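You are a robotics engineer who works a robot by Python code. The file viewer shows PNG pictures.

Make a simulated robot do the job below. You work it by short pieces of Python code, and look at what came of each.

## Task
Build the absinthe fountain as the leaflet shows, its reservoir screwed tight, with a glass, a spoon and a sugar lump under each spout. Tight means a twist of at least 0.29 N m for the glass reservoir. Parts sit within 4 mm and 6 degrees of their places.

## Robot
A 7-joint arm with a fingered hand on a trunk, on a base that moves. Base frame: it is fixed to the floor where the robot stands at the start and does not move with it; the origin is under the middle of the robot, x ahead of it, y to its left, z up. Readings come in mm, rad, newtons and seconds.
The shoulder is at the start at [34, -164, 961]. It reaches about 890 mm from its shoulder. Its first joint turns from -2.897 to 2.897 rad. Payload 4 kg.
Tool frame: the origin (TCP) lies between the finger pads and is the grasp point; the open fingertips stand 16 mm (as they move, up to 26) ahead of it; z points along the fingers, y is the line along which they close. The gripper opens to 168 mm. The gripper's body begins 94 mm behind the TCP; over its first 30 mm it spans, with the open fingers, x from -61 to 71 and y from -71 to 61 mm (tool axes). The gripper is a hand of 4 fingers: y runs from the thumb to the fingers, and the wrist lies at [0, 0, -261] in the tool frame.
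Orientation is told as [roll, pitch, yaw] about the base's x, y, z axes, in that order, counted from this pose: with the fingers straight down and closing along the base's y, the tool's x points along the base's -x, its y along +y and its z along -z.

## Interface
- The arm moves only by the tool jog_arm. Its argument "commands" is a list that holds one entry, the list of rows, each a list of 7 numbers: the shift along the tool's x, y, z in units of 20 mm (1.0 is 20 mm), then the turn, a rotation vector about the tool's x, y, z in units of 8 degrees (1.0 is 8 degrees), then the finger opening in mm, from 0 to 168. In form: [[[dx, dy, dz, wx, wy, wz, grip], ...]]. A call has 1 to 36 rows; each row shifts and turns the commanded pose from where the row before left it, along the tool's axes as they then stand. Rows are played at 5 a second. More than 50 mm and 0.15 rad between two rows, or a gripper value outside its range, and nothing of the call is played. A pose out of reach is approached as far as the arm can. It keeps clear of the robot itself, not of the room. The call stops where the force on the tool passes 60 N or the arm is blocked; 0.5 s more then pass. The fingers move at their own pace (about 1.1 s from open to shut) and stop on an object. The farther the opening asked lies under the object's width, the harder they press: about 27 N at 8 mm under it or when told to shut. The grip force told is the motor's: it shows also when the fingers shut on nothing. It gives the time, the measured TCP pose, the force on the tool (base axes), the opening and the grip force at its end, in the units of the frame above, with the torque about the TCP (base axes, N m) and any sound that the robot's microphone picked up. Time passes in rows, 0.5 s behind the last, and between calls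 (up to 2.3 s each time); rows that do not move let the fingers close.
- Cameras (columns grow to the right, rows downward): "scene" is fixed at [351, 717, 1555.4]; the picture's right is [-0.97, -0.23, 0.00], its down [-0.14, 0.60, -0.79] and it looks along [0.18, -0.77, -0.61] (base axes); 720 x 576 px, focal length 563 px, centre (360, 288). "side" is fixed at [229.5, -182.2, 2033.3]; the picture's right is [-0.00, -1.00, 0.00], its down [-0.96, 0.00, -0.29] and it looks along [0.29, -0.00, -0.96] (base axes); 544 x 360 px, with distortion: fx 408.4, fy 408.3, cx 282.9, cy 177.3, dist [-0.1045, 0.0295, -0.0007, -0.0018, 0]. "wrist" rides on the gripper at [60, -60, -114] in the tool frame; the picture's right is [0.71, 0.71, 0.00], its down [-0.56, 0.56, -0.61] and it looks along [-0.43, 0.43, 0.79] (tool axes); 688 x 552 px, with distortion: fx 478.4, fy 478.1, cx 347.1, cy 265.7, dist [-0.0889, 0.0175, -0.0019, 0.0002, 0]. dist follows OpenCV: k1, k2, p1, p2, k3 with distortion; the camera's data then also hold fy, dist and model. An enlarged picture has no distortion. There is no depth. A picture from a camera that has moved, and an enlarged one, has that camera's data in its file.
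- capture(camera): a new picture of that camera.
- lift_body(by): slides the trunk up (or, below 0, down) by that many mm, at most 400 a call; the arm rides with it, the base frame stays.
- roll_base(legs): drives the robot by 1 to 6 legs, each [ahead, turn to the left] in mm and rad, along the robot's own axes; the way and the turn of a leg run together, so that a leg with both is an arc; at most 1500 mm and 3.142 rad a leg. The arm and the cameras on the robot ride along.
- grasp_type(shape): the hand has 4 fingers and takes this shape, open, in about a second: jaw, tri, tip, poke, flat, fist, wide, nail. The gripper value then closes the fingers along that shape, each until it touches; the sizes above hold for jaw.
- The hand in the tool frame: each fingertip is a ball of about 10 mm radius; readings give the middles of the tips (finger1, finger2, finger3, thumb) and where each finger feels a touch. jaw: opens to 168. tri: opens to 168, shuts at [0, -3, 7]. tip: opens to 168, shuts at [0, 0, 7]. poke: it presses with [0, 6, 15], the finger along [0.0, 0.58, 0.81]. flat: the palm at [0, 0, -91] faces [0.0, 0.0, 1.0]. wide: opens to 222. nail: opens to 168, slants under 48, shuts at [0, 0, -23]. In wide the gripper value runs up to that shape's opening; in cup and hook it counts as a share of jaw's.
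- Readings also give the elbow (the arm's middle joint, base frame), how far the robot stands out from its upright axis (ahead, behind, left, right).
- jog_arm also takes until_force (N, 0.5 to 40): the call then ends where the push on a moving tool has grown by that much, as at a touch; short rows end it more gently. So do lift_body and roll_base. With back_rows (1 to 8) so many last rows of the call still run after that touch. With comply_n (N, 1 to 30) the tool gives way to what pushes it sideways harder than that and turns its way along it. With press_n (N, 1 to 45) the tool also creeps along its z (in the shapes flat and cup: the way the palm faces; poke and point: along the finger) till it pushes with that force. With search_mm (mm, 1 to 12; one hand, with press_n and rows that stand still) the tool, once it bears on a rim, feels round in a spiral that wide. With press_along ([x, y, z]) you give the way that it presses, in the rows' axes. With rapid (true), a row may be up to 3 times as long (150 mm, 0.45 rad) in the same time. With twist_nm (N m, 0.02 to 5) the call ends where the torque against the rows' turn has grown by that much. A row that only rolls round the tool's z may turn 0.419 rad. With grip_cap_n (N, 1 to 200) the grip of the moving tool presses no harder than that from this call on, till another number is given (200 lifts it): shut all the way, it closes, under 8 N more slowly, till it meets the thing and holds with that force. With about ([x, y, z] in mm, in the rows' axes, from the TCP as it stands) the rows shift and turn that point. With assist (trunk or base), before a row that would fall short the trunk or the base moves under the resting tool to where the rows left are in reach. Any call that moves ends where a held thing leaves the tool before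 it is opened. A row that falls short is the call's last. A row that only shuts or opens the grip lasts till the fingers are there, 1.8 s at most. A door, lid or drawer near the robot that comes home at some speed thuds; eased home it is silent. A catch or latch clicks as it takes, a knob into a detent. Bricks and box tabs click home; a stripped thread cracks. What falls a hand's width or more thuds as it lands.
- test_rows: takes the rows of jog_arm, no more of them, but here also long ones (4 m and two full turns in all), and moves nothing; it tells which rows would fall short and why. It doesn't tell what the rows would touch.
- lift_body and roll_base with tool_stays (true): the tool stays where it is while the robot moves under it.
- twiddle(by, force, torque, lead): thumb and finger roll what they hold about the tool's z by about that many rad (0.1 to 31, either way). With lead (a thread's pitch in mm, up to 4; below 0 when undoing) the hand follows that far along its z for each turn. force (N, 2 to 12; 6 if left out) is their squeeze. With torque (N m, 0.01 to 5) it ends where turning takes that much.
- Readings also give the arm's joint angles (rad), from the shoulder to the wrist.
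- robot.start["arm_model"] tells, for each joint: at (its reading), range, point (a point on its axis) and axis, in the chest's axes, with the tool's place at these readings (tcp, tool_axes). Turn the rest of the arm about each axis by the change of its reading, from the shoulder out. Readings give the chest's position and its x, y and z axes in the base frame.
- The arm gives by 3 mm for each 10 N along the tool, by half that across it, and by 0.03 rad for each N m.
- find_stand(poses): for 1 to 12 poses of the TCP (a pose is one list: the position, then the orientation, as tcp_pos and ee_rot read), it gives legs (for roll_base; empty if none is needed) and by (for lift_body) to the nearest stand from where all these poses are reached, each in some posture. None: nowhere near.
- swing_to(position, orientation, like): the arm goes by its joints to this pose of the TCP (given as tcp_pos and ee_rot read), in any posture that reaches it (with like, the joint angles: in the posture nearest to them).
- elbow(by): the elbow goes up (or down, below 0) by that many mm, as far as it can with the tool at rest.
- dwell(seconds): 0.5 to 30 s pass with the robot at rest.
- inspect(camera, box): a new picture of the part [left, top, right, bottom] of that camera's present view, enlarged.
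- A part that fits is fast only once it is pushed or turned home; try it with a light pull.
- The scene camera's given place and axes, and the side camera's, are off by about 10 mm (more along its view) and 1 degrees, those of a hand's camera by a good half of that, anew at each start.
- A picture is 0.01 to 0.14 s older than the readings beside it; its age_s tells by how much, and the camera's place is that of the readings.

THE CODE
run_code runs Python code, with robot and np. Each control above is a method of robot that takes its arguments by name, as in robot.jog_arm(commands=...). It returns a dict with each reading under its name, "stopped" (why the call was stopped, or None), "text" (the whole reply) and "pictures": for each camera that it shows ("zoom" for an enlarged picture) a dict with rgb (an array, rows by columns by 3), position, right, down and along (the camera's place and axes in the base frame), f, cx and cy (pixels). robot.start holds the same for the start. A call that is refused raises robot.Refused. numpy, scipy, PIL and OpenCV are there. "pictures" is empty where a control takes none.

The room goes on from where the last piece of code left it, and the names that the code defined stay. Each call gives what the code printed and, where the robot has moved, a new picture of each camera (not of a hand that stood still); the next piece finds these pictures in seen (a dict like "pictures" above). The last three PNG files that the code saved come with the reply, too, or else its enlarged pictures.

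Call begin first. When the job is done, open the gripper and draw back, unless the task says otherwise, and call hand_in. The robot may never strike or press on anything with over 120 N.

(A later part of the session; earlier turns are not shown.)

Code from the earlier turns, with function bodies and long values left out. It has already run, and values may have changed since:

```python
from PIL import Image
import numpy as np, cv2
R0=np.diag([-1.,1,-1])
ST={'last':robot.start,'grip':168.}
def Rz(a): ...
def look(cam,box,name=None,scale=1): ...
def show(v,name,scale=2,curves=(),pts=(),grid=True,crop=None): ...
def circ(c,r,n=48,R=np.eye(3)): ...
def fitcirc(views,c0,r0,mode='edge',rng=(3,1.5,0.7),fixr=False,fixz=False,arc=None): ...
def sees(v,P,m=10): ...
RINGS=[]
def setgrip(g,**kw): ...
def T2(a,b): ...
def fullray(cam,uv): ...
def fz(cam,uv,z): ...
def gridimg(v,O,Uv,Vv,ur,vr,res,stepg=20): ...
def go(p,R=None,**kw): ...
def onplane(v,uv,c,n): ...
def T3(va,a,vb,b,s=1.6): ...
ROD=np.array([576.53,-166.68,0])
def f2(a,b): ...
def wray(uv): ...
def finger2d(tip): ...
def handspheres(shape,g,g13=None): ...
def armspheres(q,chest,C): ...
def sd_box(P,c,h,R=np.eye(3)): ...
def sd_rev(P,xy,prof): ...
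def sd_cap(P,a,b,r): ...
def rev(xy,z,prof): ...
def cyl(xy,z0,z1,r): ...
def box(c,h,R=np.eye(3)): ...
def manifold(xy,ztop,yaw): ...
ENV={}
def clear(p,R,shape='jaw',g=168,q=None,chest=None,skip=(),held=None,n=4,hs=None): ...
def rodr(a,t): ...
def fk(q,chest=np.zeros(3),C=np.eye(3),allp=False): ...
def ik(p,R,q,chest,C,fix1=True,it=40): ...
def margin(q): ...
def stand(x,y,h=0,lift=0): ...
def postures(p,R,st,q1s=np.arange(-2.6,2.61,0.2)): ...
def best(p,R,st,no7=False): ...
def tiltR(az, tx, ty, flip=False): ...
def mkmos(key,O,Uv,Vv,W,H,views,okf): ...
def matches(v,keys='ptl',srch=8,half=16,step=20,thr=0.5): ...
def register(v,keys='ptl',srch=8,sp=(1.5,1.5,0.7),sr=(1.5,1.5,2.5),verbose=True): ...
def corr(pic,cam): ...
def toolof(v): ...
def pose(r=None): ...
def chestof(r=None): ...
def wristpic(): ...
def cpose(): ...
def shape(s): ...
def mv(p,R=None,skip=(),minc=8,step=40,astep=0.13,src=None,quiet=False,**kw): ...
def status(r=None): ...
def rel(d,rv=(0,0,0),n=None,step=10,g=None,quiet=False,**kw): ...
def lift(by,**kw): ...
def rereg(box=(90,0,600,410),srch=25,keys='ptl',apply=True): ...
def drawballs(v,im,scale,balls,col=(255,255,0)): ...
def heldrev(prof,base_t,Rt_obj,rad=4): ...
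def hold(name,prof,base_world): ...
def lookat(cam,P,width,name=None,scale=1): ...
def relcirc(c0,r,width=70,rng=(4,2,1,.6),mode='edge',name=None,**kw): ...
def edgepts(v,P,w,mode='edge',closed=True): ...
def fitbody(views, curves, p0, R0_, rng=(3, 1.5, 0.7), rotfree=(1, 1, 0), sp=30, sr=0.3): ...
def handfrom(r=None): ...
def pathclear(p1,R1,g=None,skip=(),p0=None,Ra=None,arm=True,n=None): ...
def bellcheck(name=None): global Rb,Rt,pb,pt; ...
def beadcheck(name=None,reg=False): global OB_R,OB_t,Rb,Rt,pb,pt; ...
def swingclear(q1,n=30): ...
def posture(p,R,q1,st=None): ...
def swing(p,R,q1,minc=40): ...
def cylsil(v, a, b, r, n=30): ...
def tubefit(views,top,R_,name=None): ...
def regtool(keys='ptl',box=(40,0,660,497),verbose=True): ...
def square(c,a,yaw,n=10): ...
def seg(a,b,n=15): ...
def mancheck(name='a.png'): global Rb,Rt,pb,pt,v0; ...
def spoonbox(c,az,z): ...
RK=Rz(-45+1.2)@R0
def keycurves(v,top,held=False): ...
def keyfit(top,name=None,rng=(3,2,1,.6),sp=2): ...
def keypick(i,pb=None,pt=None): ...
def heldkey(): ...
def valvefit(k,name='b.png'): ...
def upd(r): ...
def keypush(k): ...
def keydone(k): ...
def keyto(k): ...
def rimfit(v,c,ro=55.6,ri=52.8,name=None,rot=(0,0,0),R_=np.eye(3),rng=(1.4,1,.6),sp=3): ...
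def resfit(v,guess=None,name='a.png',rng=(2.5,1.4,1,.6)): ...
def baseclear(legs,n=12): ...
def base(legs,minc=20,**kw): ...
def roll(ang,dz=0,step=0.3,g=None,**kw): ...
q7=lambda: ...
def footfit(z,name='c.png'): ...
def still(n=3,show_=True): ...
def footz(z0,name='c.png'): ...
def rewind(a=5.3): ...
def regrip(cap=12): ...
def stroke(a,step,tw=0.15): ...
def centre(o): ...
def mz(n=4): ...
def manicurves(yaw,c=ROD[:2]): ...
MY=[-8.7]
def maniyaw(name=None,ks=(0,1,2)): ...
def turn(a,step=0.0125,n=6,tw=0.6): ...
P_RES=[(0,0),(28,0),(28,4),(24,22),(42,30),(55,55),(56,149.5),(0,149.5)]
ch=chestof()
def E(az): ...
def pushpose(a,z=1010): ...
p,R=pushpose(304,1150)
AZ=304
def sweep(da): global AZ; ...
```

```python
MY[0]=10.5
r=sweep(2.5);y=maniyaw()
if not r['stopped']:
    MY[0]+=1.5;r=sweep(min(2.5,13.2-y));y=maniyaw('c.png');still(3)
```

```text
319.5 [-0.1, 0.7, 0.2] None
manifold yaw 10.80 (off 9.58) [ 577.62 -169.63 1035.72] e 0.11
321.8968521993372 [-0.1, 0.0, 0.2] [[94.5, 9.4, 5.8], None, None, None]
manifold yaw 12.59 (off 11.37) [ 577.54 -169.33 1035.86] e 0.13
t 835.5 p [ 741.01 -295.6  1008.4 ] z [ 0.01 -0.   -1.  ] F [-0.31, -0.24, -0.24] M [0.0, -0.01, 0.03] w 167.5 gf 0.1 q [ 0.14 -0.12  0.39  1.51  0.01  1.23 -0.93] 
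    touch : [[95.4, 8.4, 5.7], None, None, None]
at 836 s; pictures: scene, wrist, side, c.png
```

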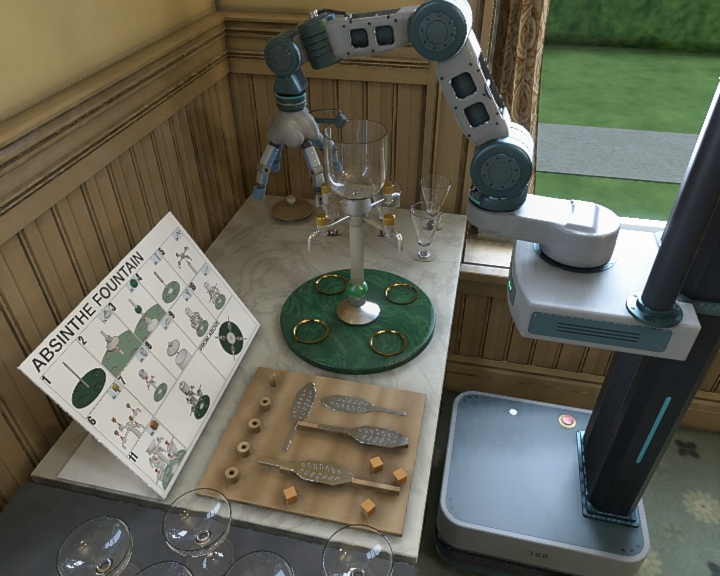

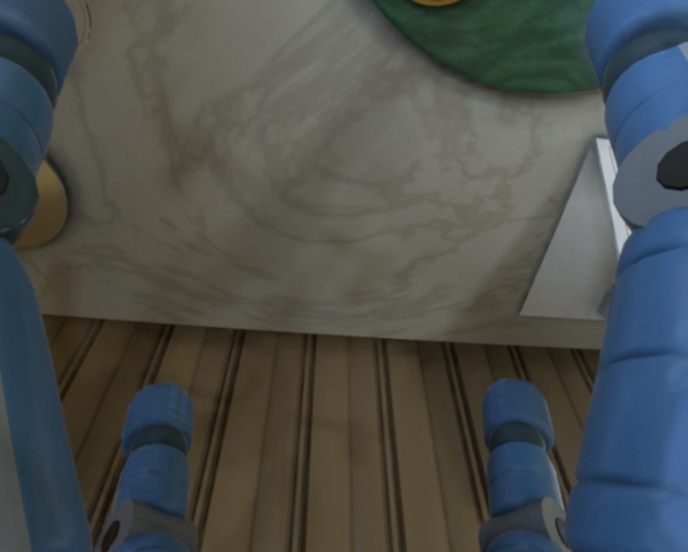

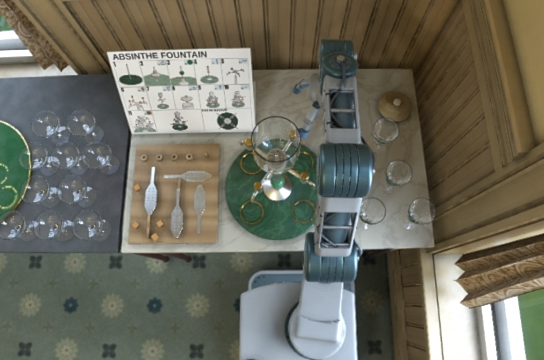

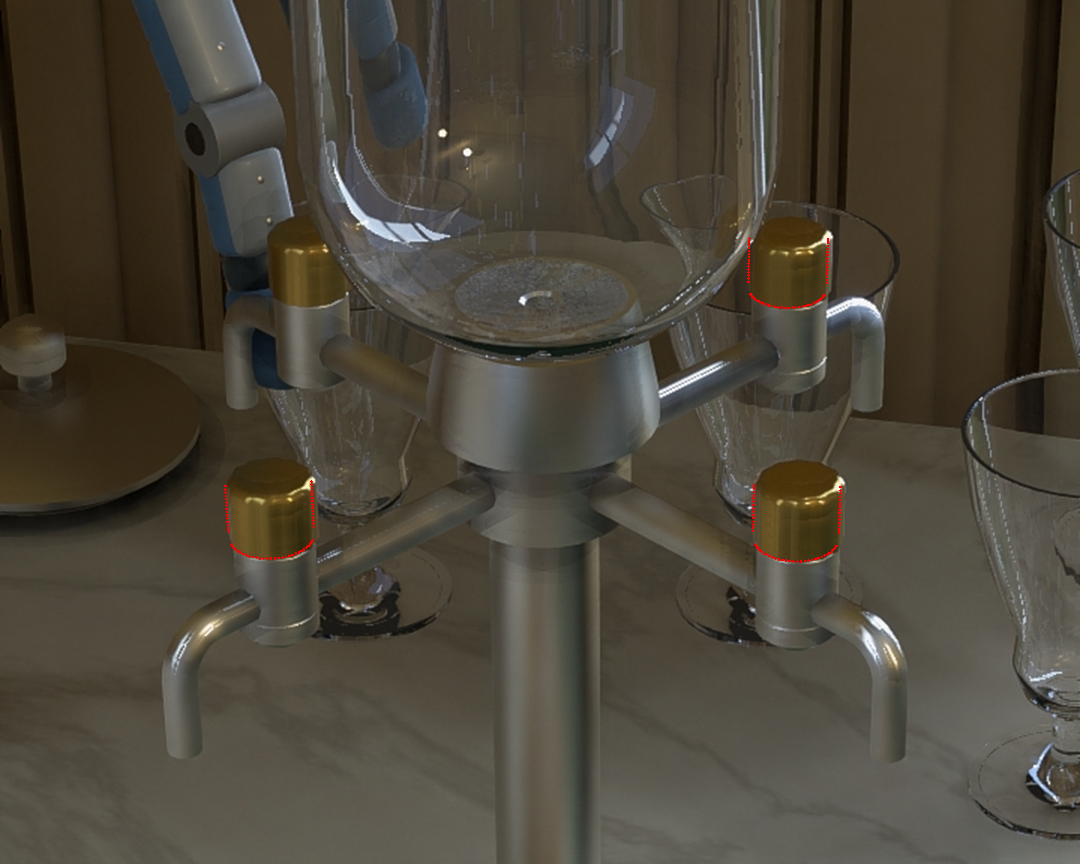

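```python
sweep(-5);maniyaw()
p,R=pose()
mv(p+E(317)*15+[0,0,70],skip=('manifold',),step=15,minc=5)
setgrip(134)
mv([690,-350,1150],RK);mv([660,-360,1185],RK,quiet=True);mv([590,-345,1225],RK,quiet=True)
RS=Rz(40)@RK
mv([577.5,-166.3,1232],RS)
lift(-25);status()
vr=look('wrist',[100,0,588,392]);pt,Rt=toolof(vr)
o=resfit(vr,(np.array([577,-166.5,1185.5]),np.eye(3)),rng=(3,2,1.2,.6))
```

```text
316.8968521993372 [-0.3, -0.2, 0.5] None
manifold yaw 11.93 (off 10.71) [ 577.19 -168.38 1036.48] e 0.10
t 839.3 p [ 741.01 -320.7  1078.  ] z [ 0.01 -0.   -1.  ] F [-0.7, -0.3, 0.3] M [-0.03, -0.02, -0.03] w 167.5 gf 0.0 q [ 0.16 -0.08  0.37  1.31  0.01  1.46 -0.89] 
   clr [(16.7, 'vkey3', 'f1t', 0.33), (68.2, 'res', 'f1t', 1.0)]
t 841.8 p [ 690.42 -348.81 1149.9 ] z [ 0.   -0.01 -1.  ] F [0.8, 0.3, -0.4] M [0.01, 0.0, 0.0] w 132.1 gf 0.0 q [ 0.2  -0.05  0.2   1.29 -0.05  1.65 -0.9 ] 
   clr [(47.4, 'vkey3', 'f1t', 0.12), (53.4, 'manifold', 'f1t', 0.12)]
t 845.5 p [ 576.98 -164.83 1233.3 ] z [ 0. -0. -1.] F [-0.4, 0.0, 0.9] M [0.01, 0.0, -0.01] w 132.1 gf 0.0 q [-0.04 -0.3  -0.1   1.35 -0.    1.9  -1.15] 
   clr [(26.4, 'res', 'f2t', 0.44), (110.5, 'manifold', 'link1', 1.0)]
lift [-562.0, 28.0] None
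t 846.4 p [ 576.18 -163.63 1207.6 ] z [ 0.  0. -1.] F [0.6, -0.1, -0.4] M [-0.04, -0.01, 0.0] w 132.1 gf 0.1 q [-0.07 -0.26 -0.12  1.37  0.    1.89 -1.17] 
rim world [ 576.09 -166.82 1184.84] axis [   0.41    1.73 1000.  ] | tool: rim [-1.32 -1.72 21.69] foot [ -1.08  -2.12 171.09] e 0.07
at 846 s; pictures: scene, wrist, side, a.png
```

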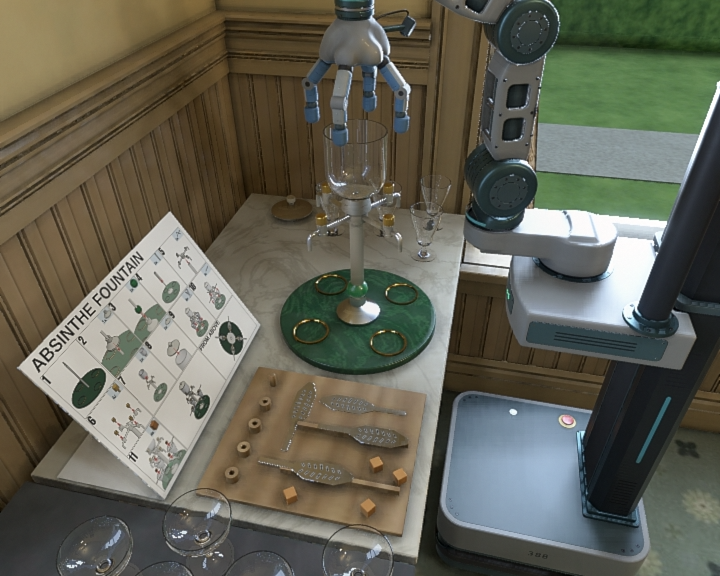

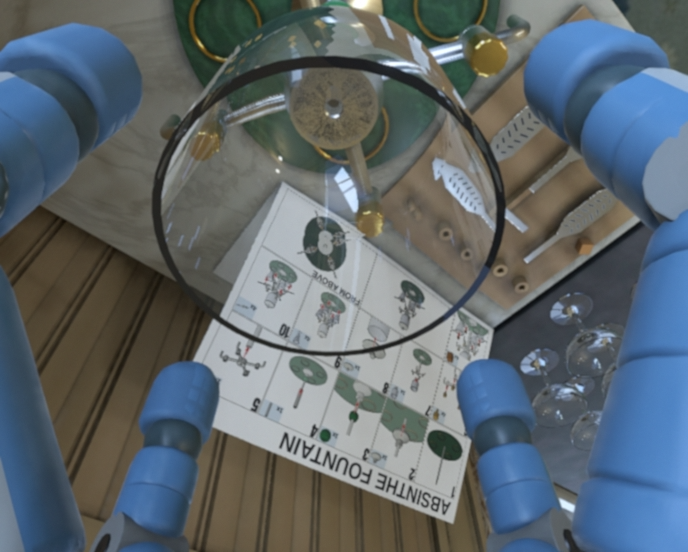

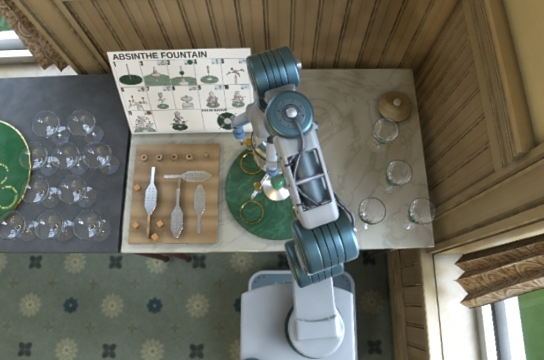

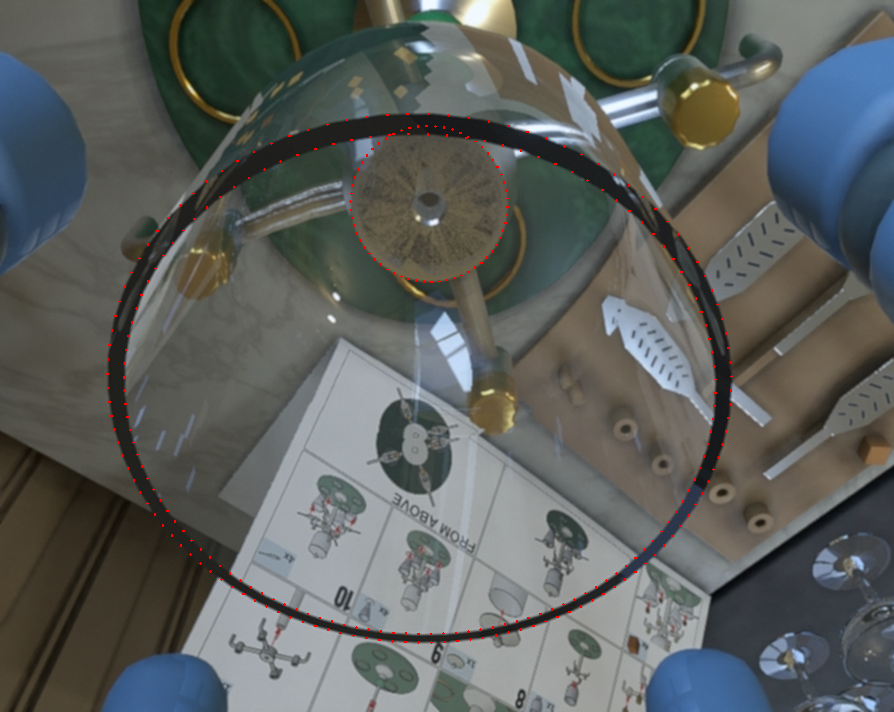

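```python
pb,Rb,pt,Rt=o
rel([pb[0]-pt[0],pb[1]-pt[1],-5],n=1,quiet=True)
rel([0,0,-48],step=8,until_force=3,quiet=True);lift(-11);status()
o=resfit(look('wrist',[0,0,688,552]),name=None);centre(o)
m0=mz(6);print('free',m0.mean());regrip(15)
turn(0.25,step=0.025,n=1)
for i in range(5):
    MY[0]-=1.5;turn(0.1,step=0.025,n=2)
maniyaw('c.png')
```

```text
lift [-551.0, 39.0] None
t 850.2 p [ 578.08 -166.33 1143.4 ] z [ 0.  0. -1.] F [0.5, 1.0, 0.0] M [-0.01, -0.02, 0.02] w 132.1 gf 0.0 q [-0.04 -0.29 -0.18  1.62  0.01  1.7  -1.16] 
rim world [ 577.99 -165.45 1185.06] axis [   0.82    1.85 1000.  ] | tool: rim [  0.22   1.09 -42.26] foot [  0.49   0.71 107.14] e 0.07
centre [-0.45  0.99  0.  ]
free 0.0
t 857.0 p [ 577.28 -166.13 1143.2 ] z [ 0.  0. -1.] F [-0.39, -0.47, 0.1] M [0.08, -0.04, -0.04] w 103.7 gf 14.4 q [-0.05 -0.29 -0.18  1.63  0.02  1.7  -1.17] 
    touch : [[55.6, -1.5, 7.0], [1.2, 55.1, 6.7], [-54.9, 1.8, 6.8], [-1.1, -55.4, 5.9]]
25.21 Mz 0.040 (first 0.05 last 0.04)  manifold yaw 10.10 (off 8.88) [ 577.08 -168.15 1036.63] e 0.11
25.31 Mz 0.040 (first 0.06 last 0.03)  manifold yaw 6.59 (off 5.37) [ 576.15 -167.56 1037.12] e 0.13
25.41 Mz 0.030 (first 0.04 last 0.02)  manifold yaw 3.16 (off 1.94) [ 576.72 -167.72 1036.86] e 0.12
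25.51 Mz 0.030 (first 0.11 last 0.04)  manifold yaw 0.17 (off -1.05) [ 576.47 -166.79 1037.42] e 0.10
25.61 Mz 0.050 (first 0.06 last 0.05)  manifold yaw -2.39 (off -3.61) [ 576.81 -167.6  1036.94] e 0.10
25.71 Mz 0.075 (first 0.10 last 0.08)  manifold yaw -2.59 (off -3.81) [ 576.77 -167.44 1037.03] e 0.10
manifold yaw -2.58 (off -3.80) [ 576.78 -167.5  1036.99] e 0.10
at 871 s; pictures: scene, wrist, side, c.png
```

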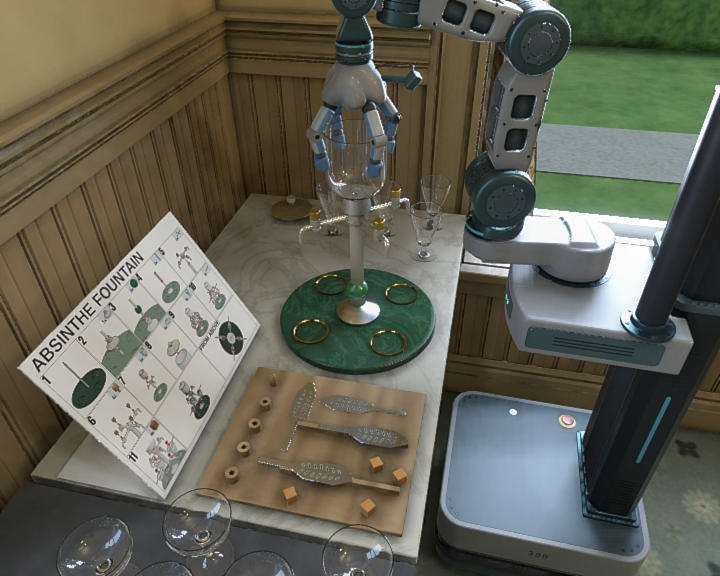

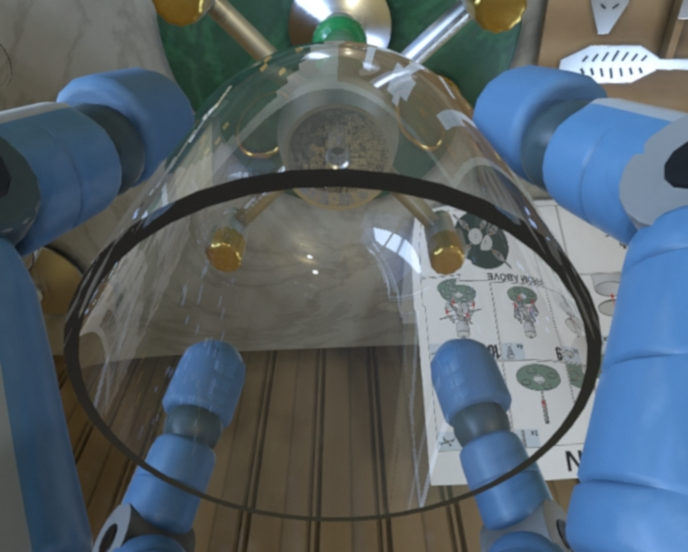

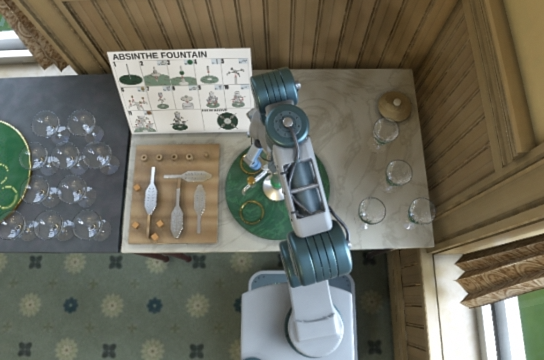

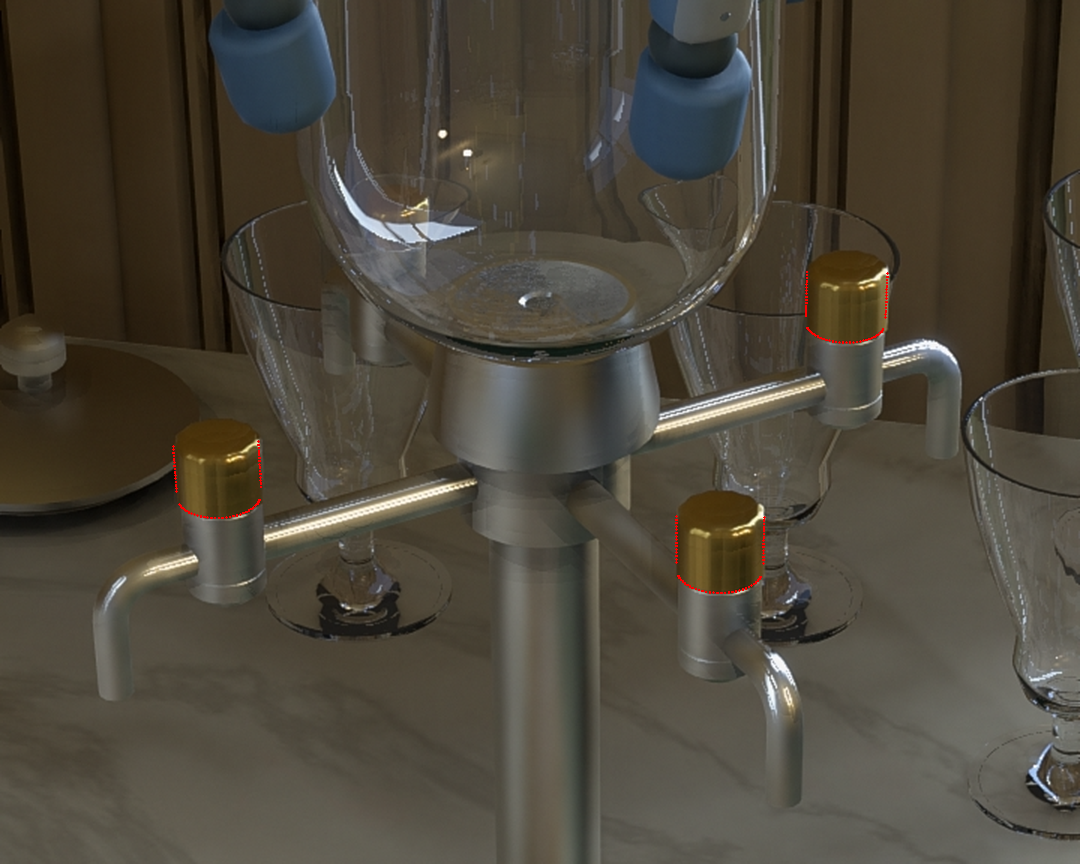

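```python
def platefit(name=None):
    vp=lookat('scene',[*ROD[:2],780],400)
    C=[]
    for r_ in RINGS:
        c=np.array([r_[0]-ROD[0],r_[1]-ROD[1],0]);C.append((circ(c,35.3,60),'gold',True))
    out=[]
    for r_ in RINGS:
        f=fitcirc([vp],[r_[0],r_[1],781.5],35.3,'gold',rng=(4,3,2.5),fixz=True,fixr=True);out.append(f[0][:2])
    out=np.array(out);c=out.mean(0);a=np.degrees(np.arctan2(out[:,1]-c[1],out[:,0]-c[0]))%90-45
    print('plate centre',c,'yaw',a,a.mean())
    if name: show(vp,name,1.4,[circ([*x,781.5],35.3,40) for x in out])
    return c,a.mean()
print(RINGS);platefit('b.png')
rel([0,0,-2.5],n=3,quiet=True);still(3)
for i in range(5):
    MY[0]+=1.5*(i>0);turn(-0.1,step=0.025,n=1);print('   F',ST['last']['force'])
maniyaw('c.png')
```

```text
[(array([655.81, -83.9 , 782.21]), np.float64(35.28713063582134), np.float64(0.23872991016954054)), (array([ 659.35, -246.15,  782.18]), np.float64(35.271163091217225), np.float64(0.18419888308416132)), (array([493.71, -87.26, 782.02]), np.float64(35.23826824705196), np.float64(0.21513199134503017)), (array([ 497.25, -249.42,  782.19]), np.float64(35.27524507836696), np.float64(0.18017376171717733))]
Traceback (most recent call last):
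  File "code133", line 13, in <module>
    print(RINGS);platefit('b.png')
                 ~~~~~~~~^^^^^^^^^
  File "code133", line 5, in platefit
    c=np.array([r_[0]-ROD[0],r_[1]-ROD[1],0]);C.append((circ(c,35.3,60),'gold',True))
ValueError: setting an array element with a sequence. The requested array has an inhomogeneous shape after 1 dimensions. The detected shape was (3,) + inhomogeneous part.
at 871 s; pictures: 1122_zoom.png
```

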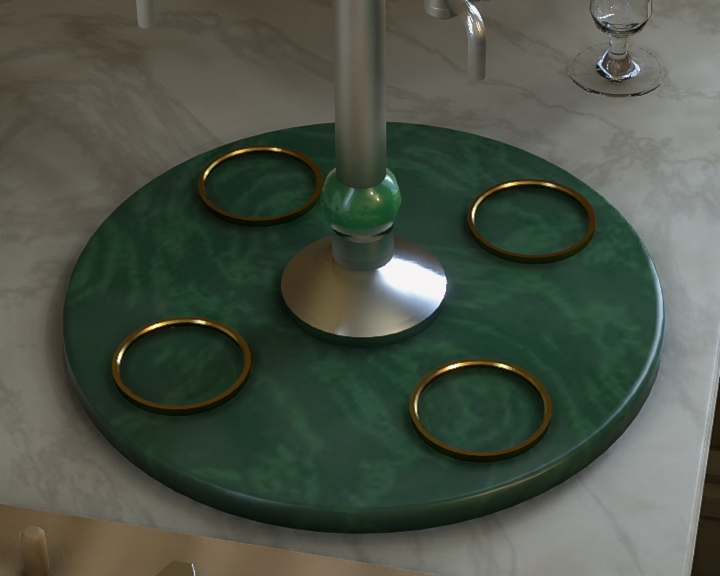

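```python
def platefit(name=None):
    vp=lookat('scene',[*ROD[:2],780],400)
    out=[]
    for r_ in RINGS:
        f=fitcirc([vp],[*r_[0][:2],782.15],35.3,'gold',rng=(4,3,2.5),fixz=True,fixr=True);out.append(f[0][:2])
    out=np.array(out);c=out.mean(0);a=np.degrees(np.arctan2(out[:,1]-c[1],out[:,0]-c[0]))%90-45
    print('plate centre',c,'yaw',a,a.mean())
    if name: show(vp,name,1.4,[circ([*x,782.15],35.3,40) for x in out])
    return c,a.mean()
platefit('b.png')
rel([0,0,-2.5],n=3,quiet=True);still(3)
for i in range(5):
    MY[0]+=1.5*(i>0);turn(-0.1,step=0.025,n=1);print('   F',ST['last']['force'])
maniyaw('c.png')
```

```text
plate centre [ 576.66 -167.26] yaw [1.22 1.24 1.25 1.23] 1.2348050778952029
t 873.1 p [ 577.18 -166.03 1143.2 ] z [-0. -0. -1.] F [-0.12, -0.35, 2.46] M [-0.01, 0.01, 0.08] w 104.9 gf 15.4 q [-0.16 -0.11 -0.19  1.64 -0.02  1.7  -0.47] 
    touch : [[54.9, -1.7, 7.2], [1.0, 54.1, 8.0], [-54.7, 0.6, 6.6], [-1.5, -54.8, 7.5]]
25.61 Mz -0.080 (first -0.11 last -0.08)  manifold yaw -1.79 (off -3.01) [ 576.71 -167.33 1037.08] e 0.09
   F [1.0, 0.4, 1.5]
25.51 Mz -0.060 (first -0.07 last -0.06)  manifold yaw -1.83 (off -3.05) [ 576.76 -167.52 1036.95] e 0.09
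   F [0.5, -0.5, 2.2]
25.41 Mz -0.040 (first -0.07 last -0.04)  manifold yaw 0.18 (off -1.04) [ 576.43 -166.66 1037.49] e 0.10
   F [0.3, -0.4, 2.7]
25.31 Mz -0.080 (first -0.07 last -0.08)  manifold yaw 4.05 (off 2.83) [ 576.43 -166.84 1037.39] e 0.16
   F [3.8, 1.2, 3.0]
25.21 Mz -0.020 (first 0.04 last -0.02)  manifold yaw 6.15 (off 4.93) [ 576.29 -167.61 1037.  ] e 0.13
   F [-0.2, -0.6, 3.3]
manifold yaw 6.15 (off 4.93) [ 576.34 -167.72 1036.96] e 0.14
at 883 s; pictures: scene, wrist, side, b.png, c.png
```

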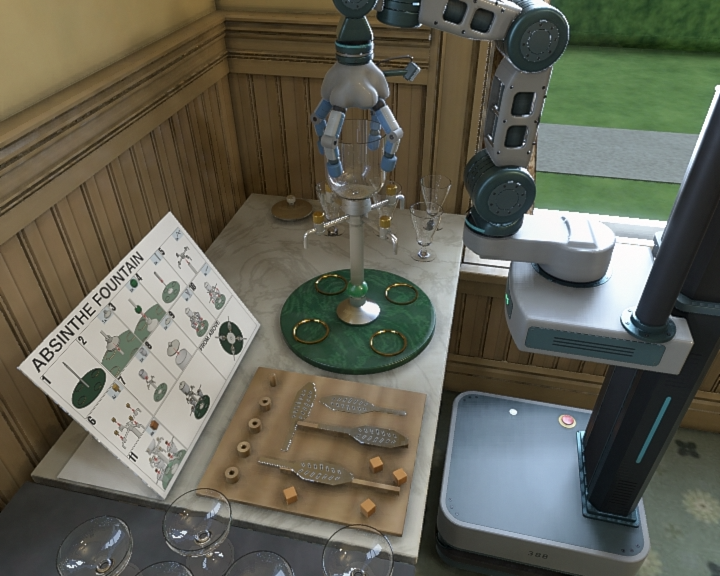

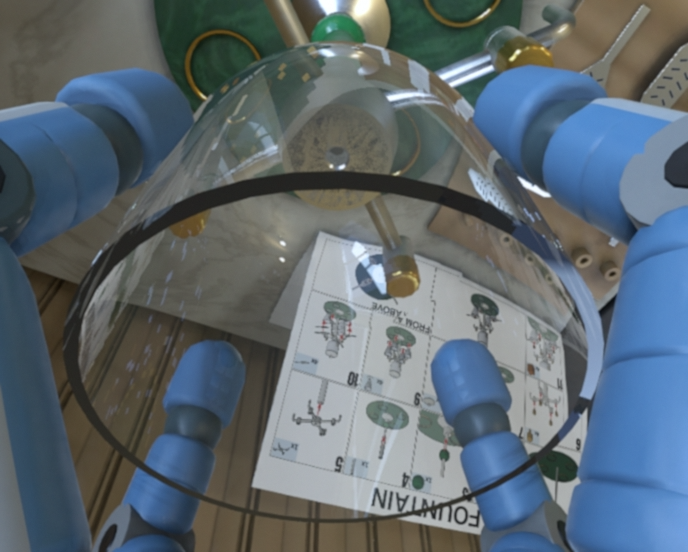

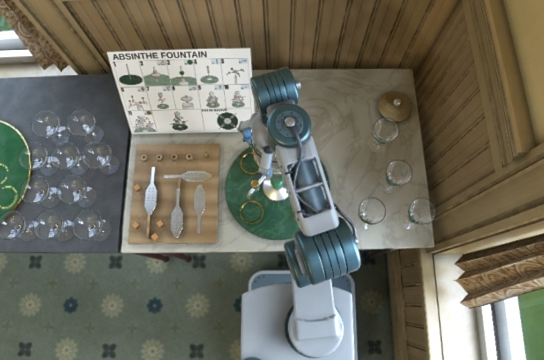

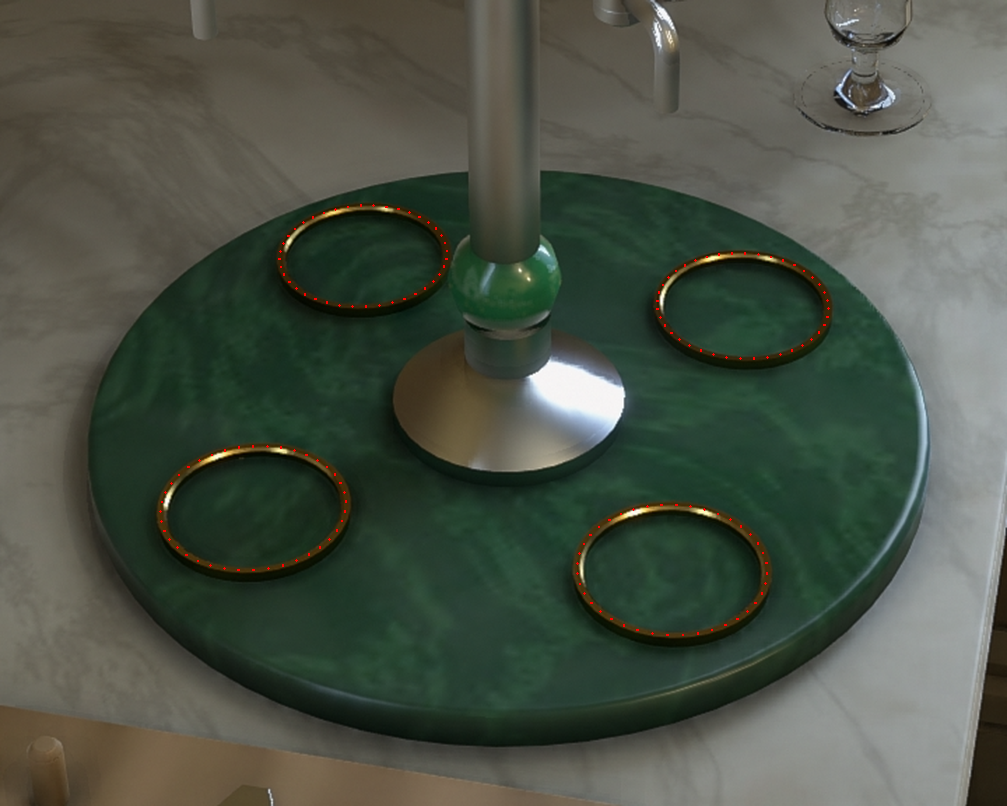

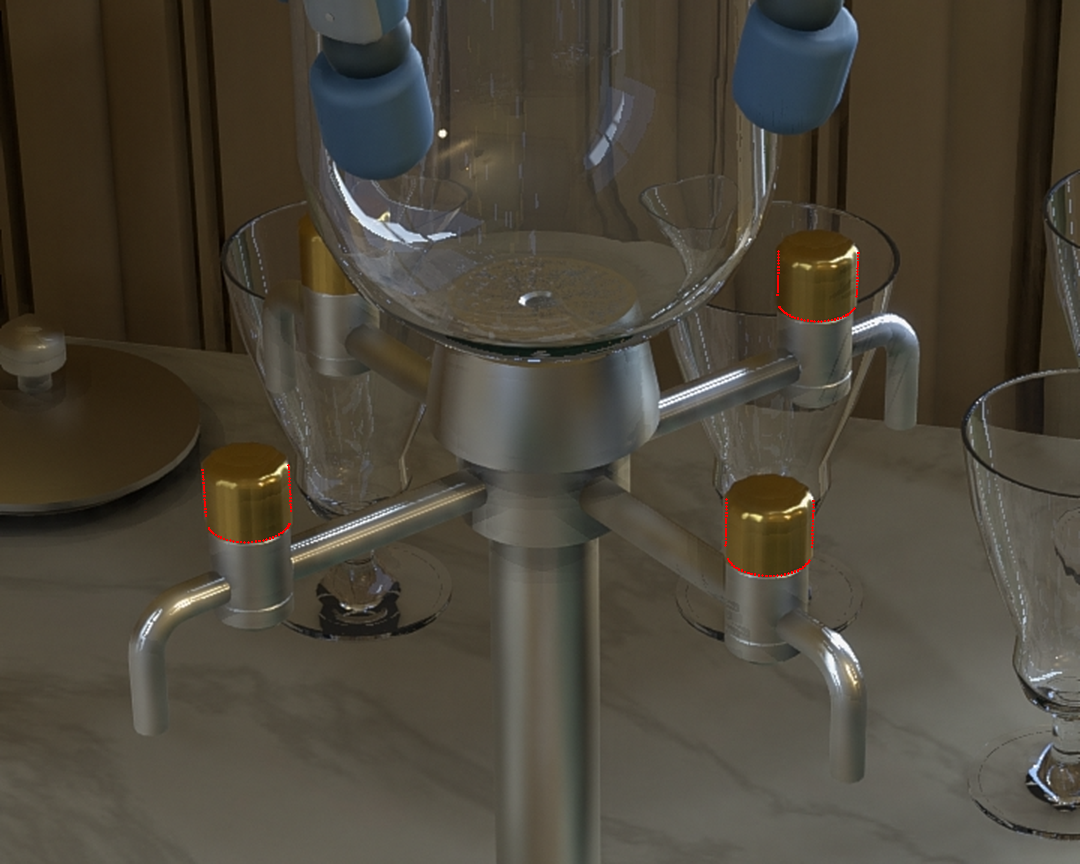

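```python
rel([0,0,1.5],n=1,quiet=True)
MY[0]=3;turn(0.2,step=0.025,n=1);MY[0]-=2;turn(0.1,step=0.025,n=1);MY[0]-=1;turn(0.035,step=0.0125,n=1)
setgrip(112);setgrip(134)
rel([0,0,62],step=10,until_force=4,quiet=True)
lift(36)
mv([590,-345,1225],RK,quiet=True)
p,R=pushpose(296,1150)
mv([660,-360,1185],R,quiet=True)
mv(p+E(296)*10,R,quiet=True)
mv(p+E(296)*10-[0,0,70],R)
setgrip(168)
y=maniyaw()
AZ=315+y-13
mv(*pushpose(AZ),skip=('manifold',),step=10,until_force=3)
y=maniyaw('c.png')
```

```text
25.41 Mz 0.010 (first 0.01 last 0.01)  manifold yaw 1.69 (off 0.47) [ 576.74 -167.08 1037.24] e 0.10
25.51 Mz 0.030 (first 0.07 last 0.03)  manifold yaw -1.60 (off -2.82) [ 576.92 -167.73 1036.8 ] e 0.12
25.55 Mz 0.020 (first 0.02 last 0.02)  manifold yaw -2.69 (off -3.91) [ 576.95 -167.68 1036.84] e 0.09
lift [-587.0, 3.0] None
t 900.1 p [ 673.32 -365.41 1078.4 ] z [ 0.   -0.01 -1.  ] F [0.6, 0.2, -0.1] M [0.03, -0.02, -0.05] w 132.8 gf 0.1 q [ 0.12  0.1   0.13  1.64  0.02  1.37 -0.7 ] 
   clr [(52.6, 'vkey3', 'f1t', 1.0), (59.9, 'manifold', 'f1t', 1.0)]
manifold yaw -2.68 (off -3.90) [ 577.05 -167.97 1036.72] e 0.07
t 904.0 p [ 679.42 -347.81 1010.1 ] z [-0.  0. -1.] F [0.1, 0.0, 0.5] M [0.0, -0.01, 0.04] w 167.6 gf 0.1 q [ 0.1   0.09  0.19  1.8  -0.01  1.16 -0.69] 
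   clr [(28.1, 'vkey3', 'f1t', 0.83), (66.3, 'res', 'f1t', 0.17)]
manifold yaw -2.68 (off -3.90) [ 577.   -167.74 1036.85] e 0.08
at 904 s; pictures: scene, wrist, side, c.png
```

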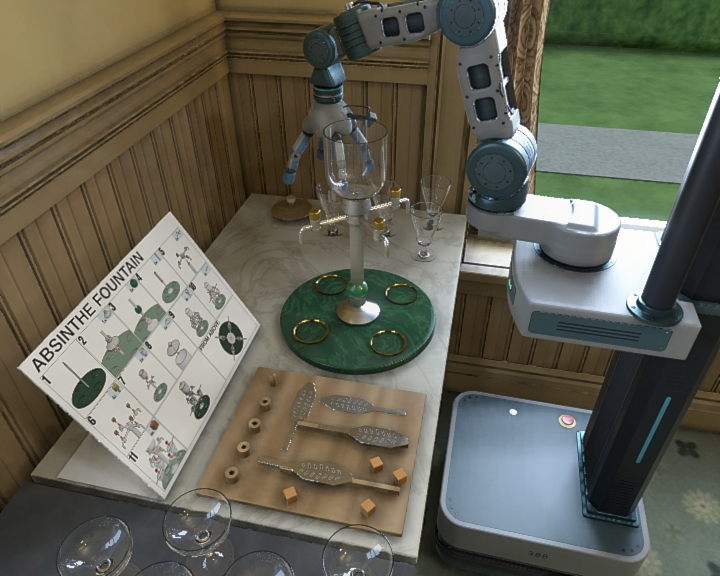

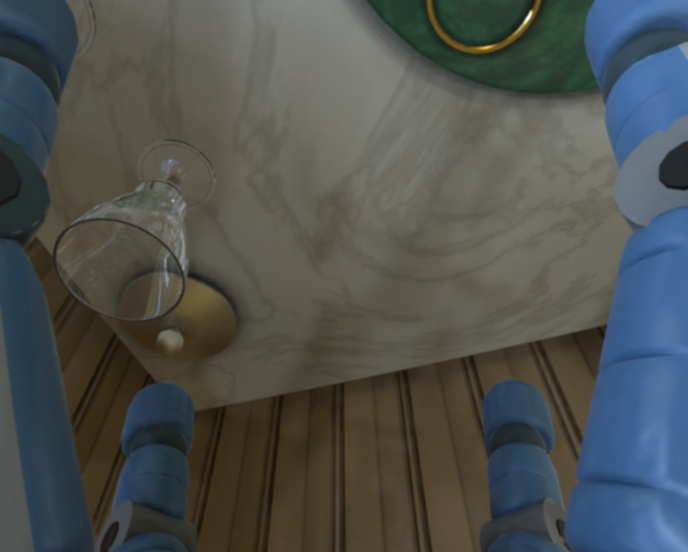

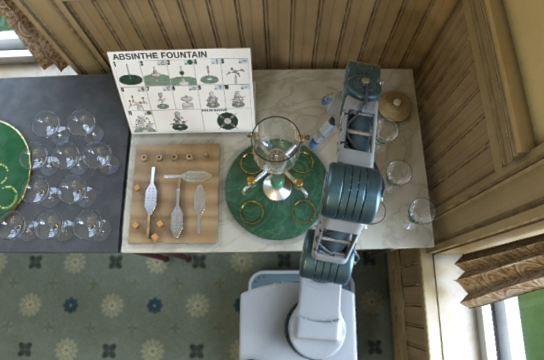

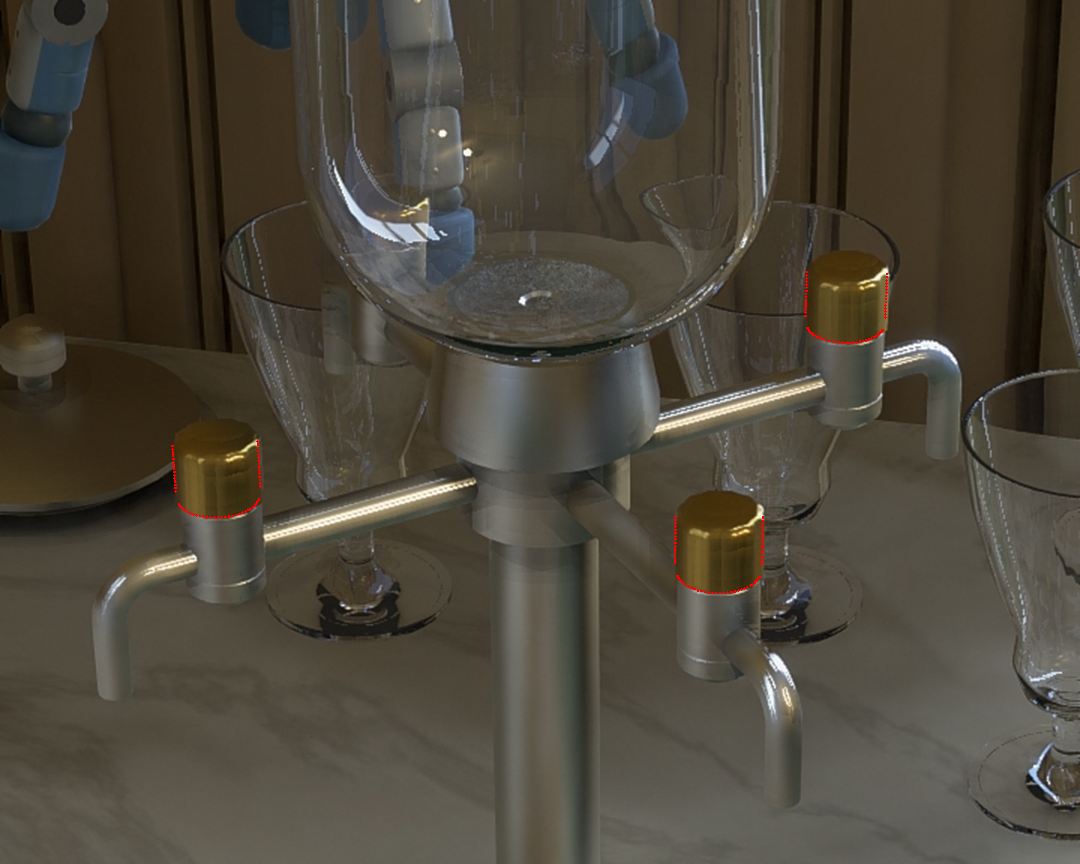

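```python
r=sweep(305.5-AZ);y=maniyaw()
for i in range(4):
    da=min(3.2,5.8-y+ (0.3 if i==0 else 0))
    if da<0.4: break
    MY[0]+=da*0.6;r=sweep(da);y=maniyaw('c.png')
    if r['stopped']: break
still(3)
```

```text
305.5 [-0.3, -0.5, 0.2] None
manifold yaw -2.67 (off -3.89) [ 577.04 -167.88 1036.78] e 0.08
308.7 [-1.3, -0.7, 0.6] [[93.9, 7.6, 5.7], None, None, None]
manifold yaw -0.32 (off -1.54) [ 576.83 -167.12 1037.15] e 0.12
311.9 [-0.6, -0.3, 0.8] [[93.9, 8.0, 4.3], None, None, None]
manifold yaw 2.60 (off 1.38) [ 576.53 -166.35 1037.48] e 0.16
315.09999999999997 [-1.0, -0.6, 0.3] [[94.4, 7.3, 5.8], None, None, None]
manifold yaw 5.57 (off 4.35) [ 576.18 -166.76 1037.26] e 0.13
t 912.6 p [ 724.61 -313.9  1012.  ] z [ 0.  0. -1.] F [-0.72, -0.77, 0.42] M [0.04, 0.02, 0.12] w 167.9 gf 0.1 q [ 0.08  0.01  0.33  1.6  -0.01  1.2  -0.87] 
    touch : [[94.2, 7.7, 7.1], None, None, None]
at 913 s; pictures: scene, wrist, side, c.png
```

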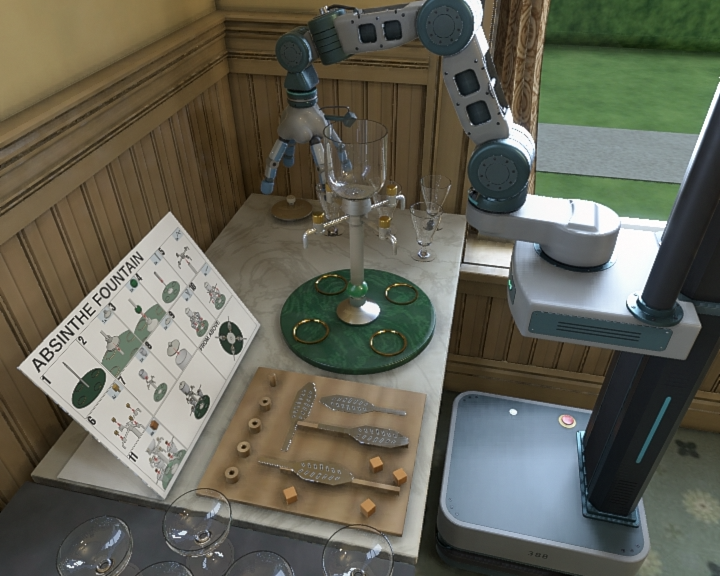

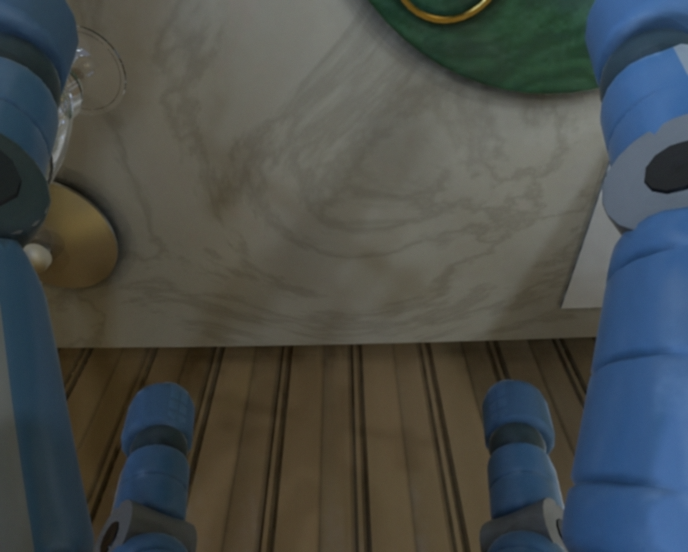

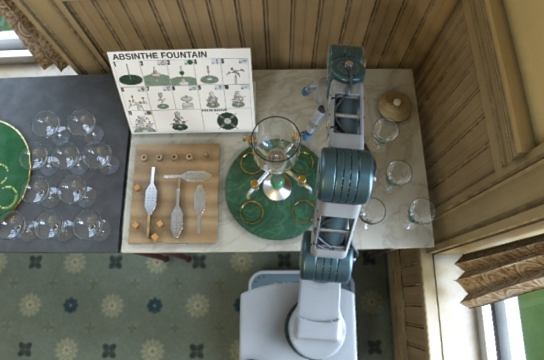

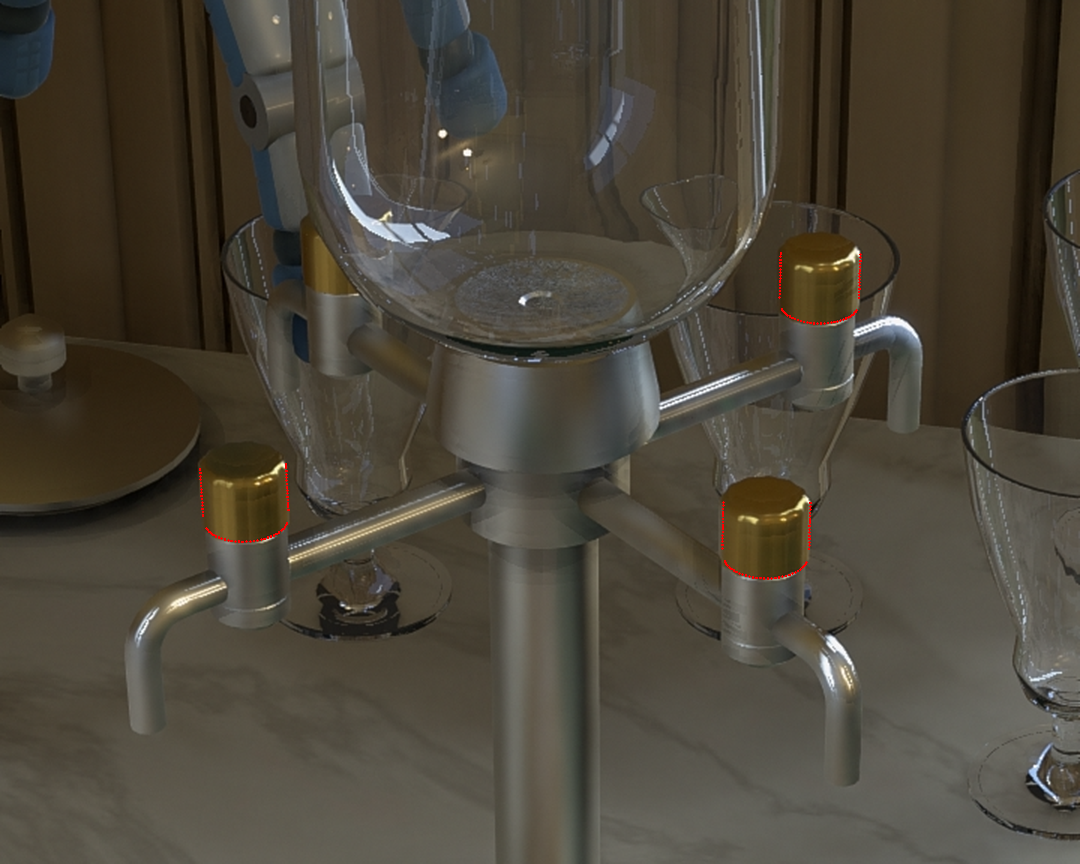

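```python
va=lookat('side',[*ROD[:2],1130],200);vca=lookat('scene',[*ROD[:2],1075],150)
MY[0]+=2;r=sweep(3.2);y=maniyaw()
sweep(-4);y=maniyaw()
vb=lookat('side',[*ROD[:2],1130],200);vcb=lookat('scene',[*ROD[:2],1075],150)
A=np.asarray(vca['pic']['rgb']).astype(float);B=np.asarray(vcb['pic']['rgb']).astype(float)
Image.fromarray(np.clip(128+(B-A)*4,0,255).astype(np.uint8)).resize((1080,864)).save('a.png')
Image.fromarray(np.hstack([np.asarray(va['pic']['rgb']),np.asarray(vb['pic']['rgb'])]).astype(np.uint8)).resize((1632,540)).save('b.png')
```

```text
318.29999999999995 [-0.6, -0.4, 0.2] [[94.5, 7.5, 6.8], None, None, None]
manifold yaw 8.66 (off 7.44) [ 577.26 -168.28 1036.36] e 0.10
314.29999999999995 [0.0, 0.4, -0.6] None
manifold yaw 8.47 (off 7.25) [ 576.16 -167.13 1037.18] e 0.10
at 916 s; pictures: scene, wrist, side, a.png, b.png
```

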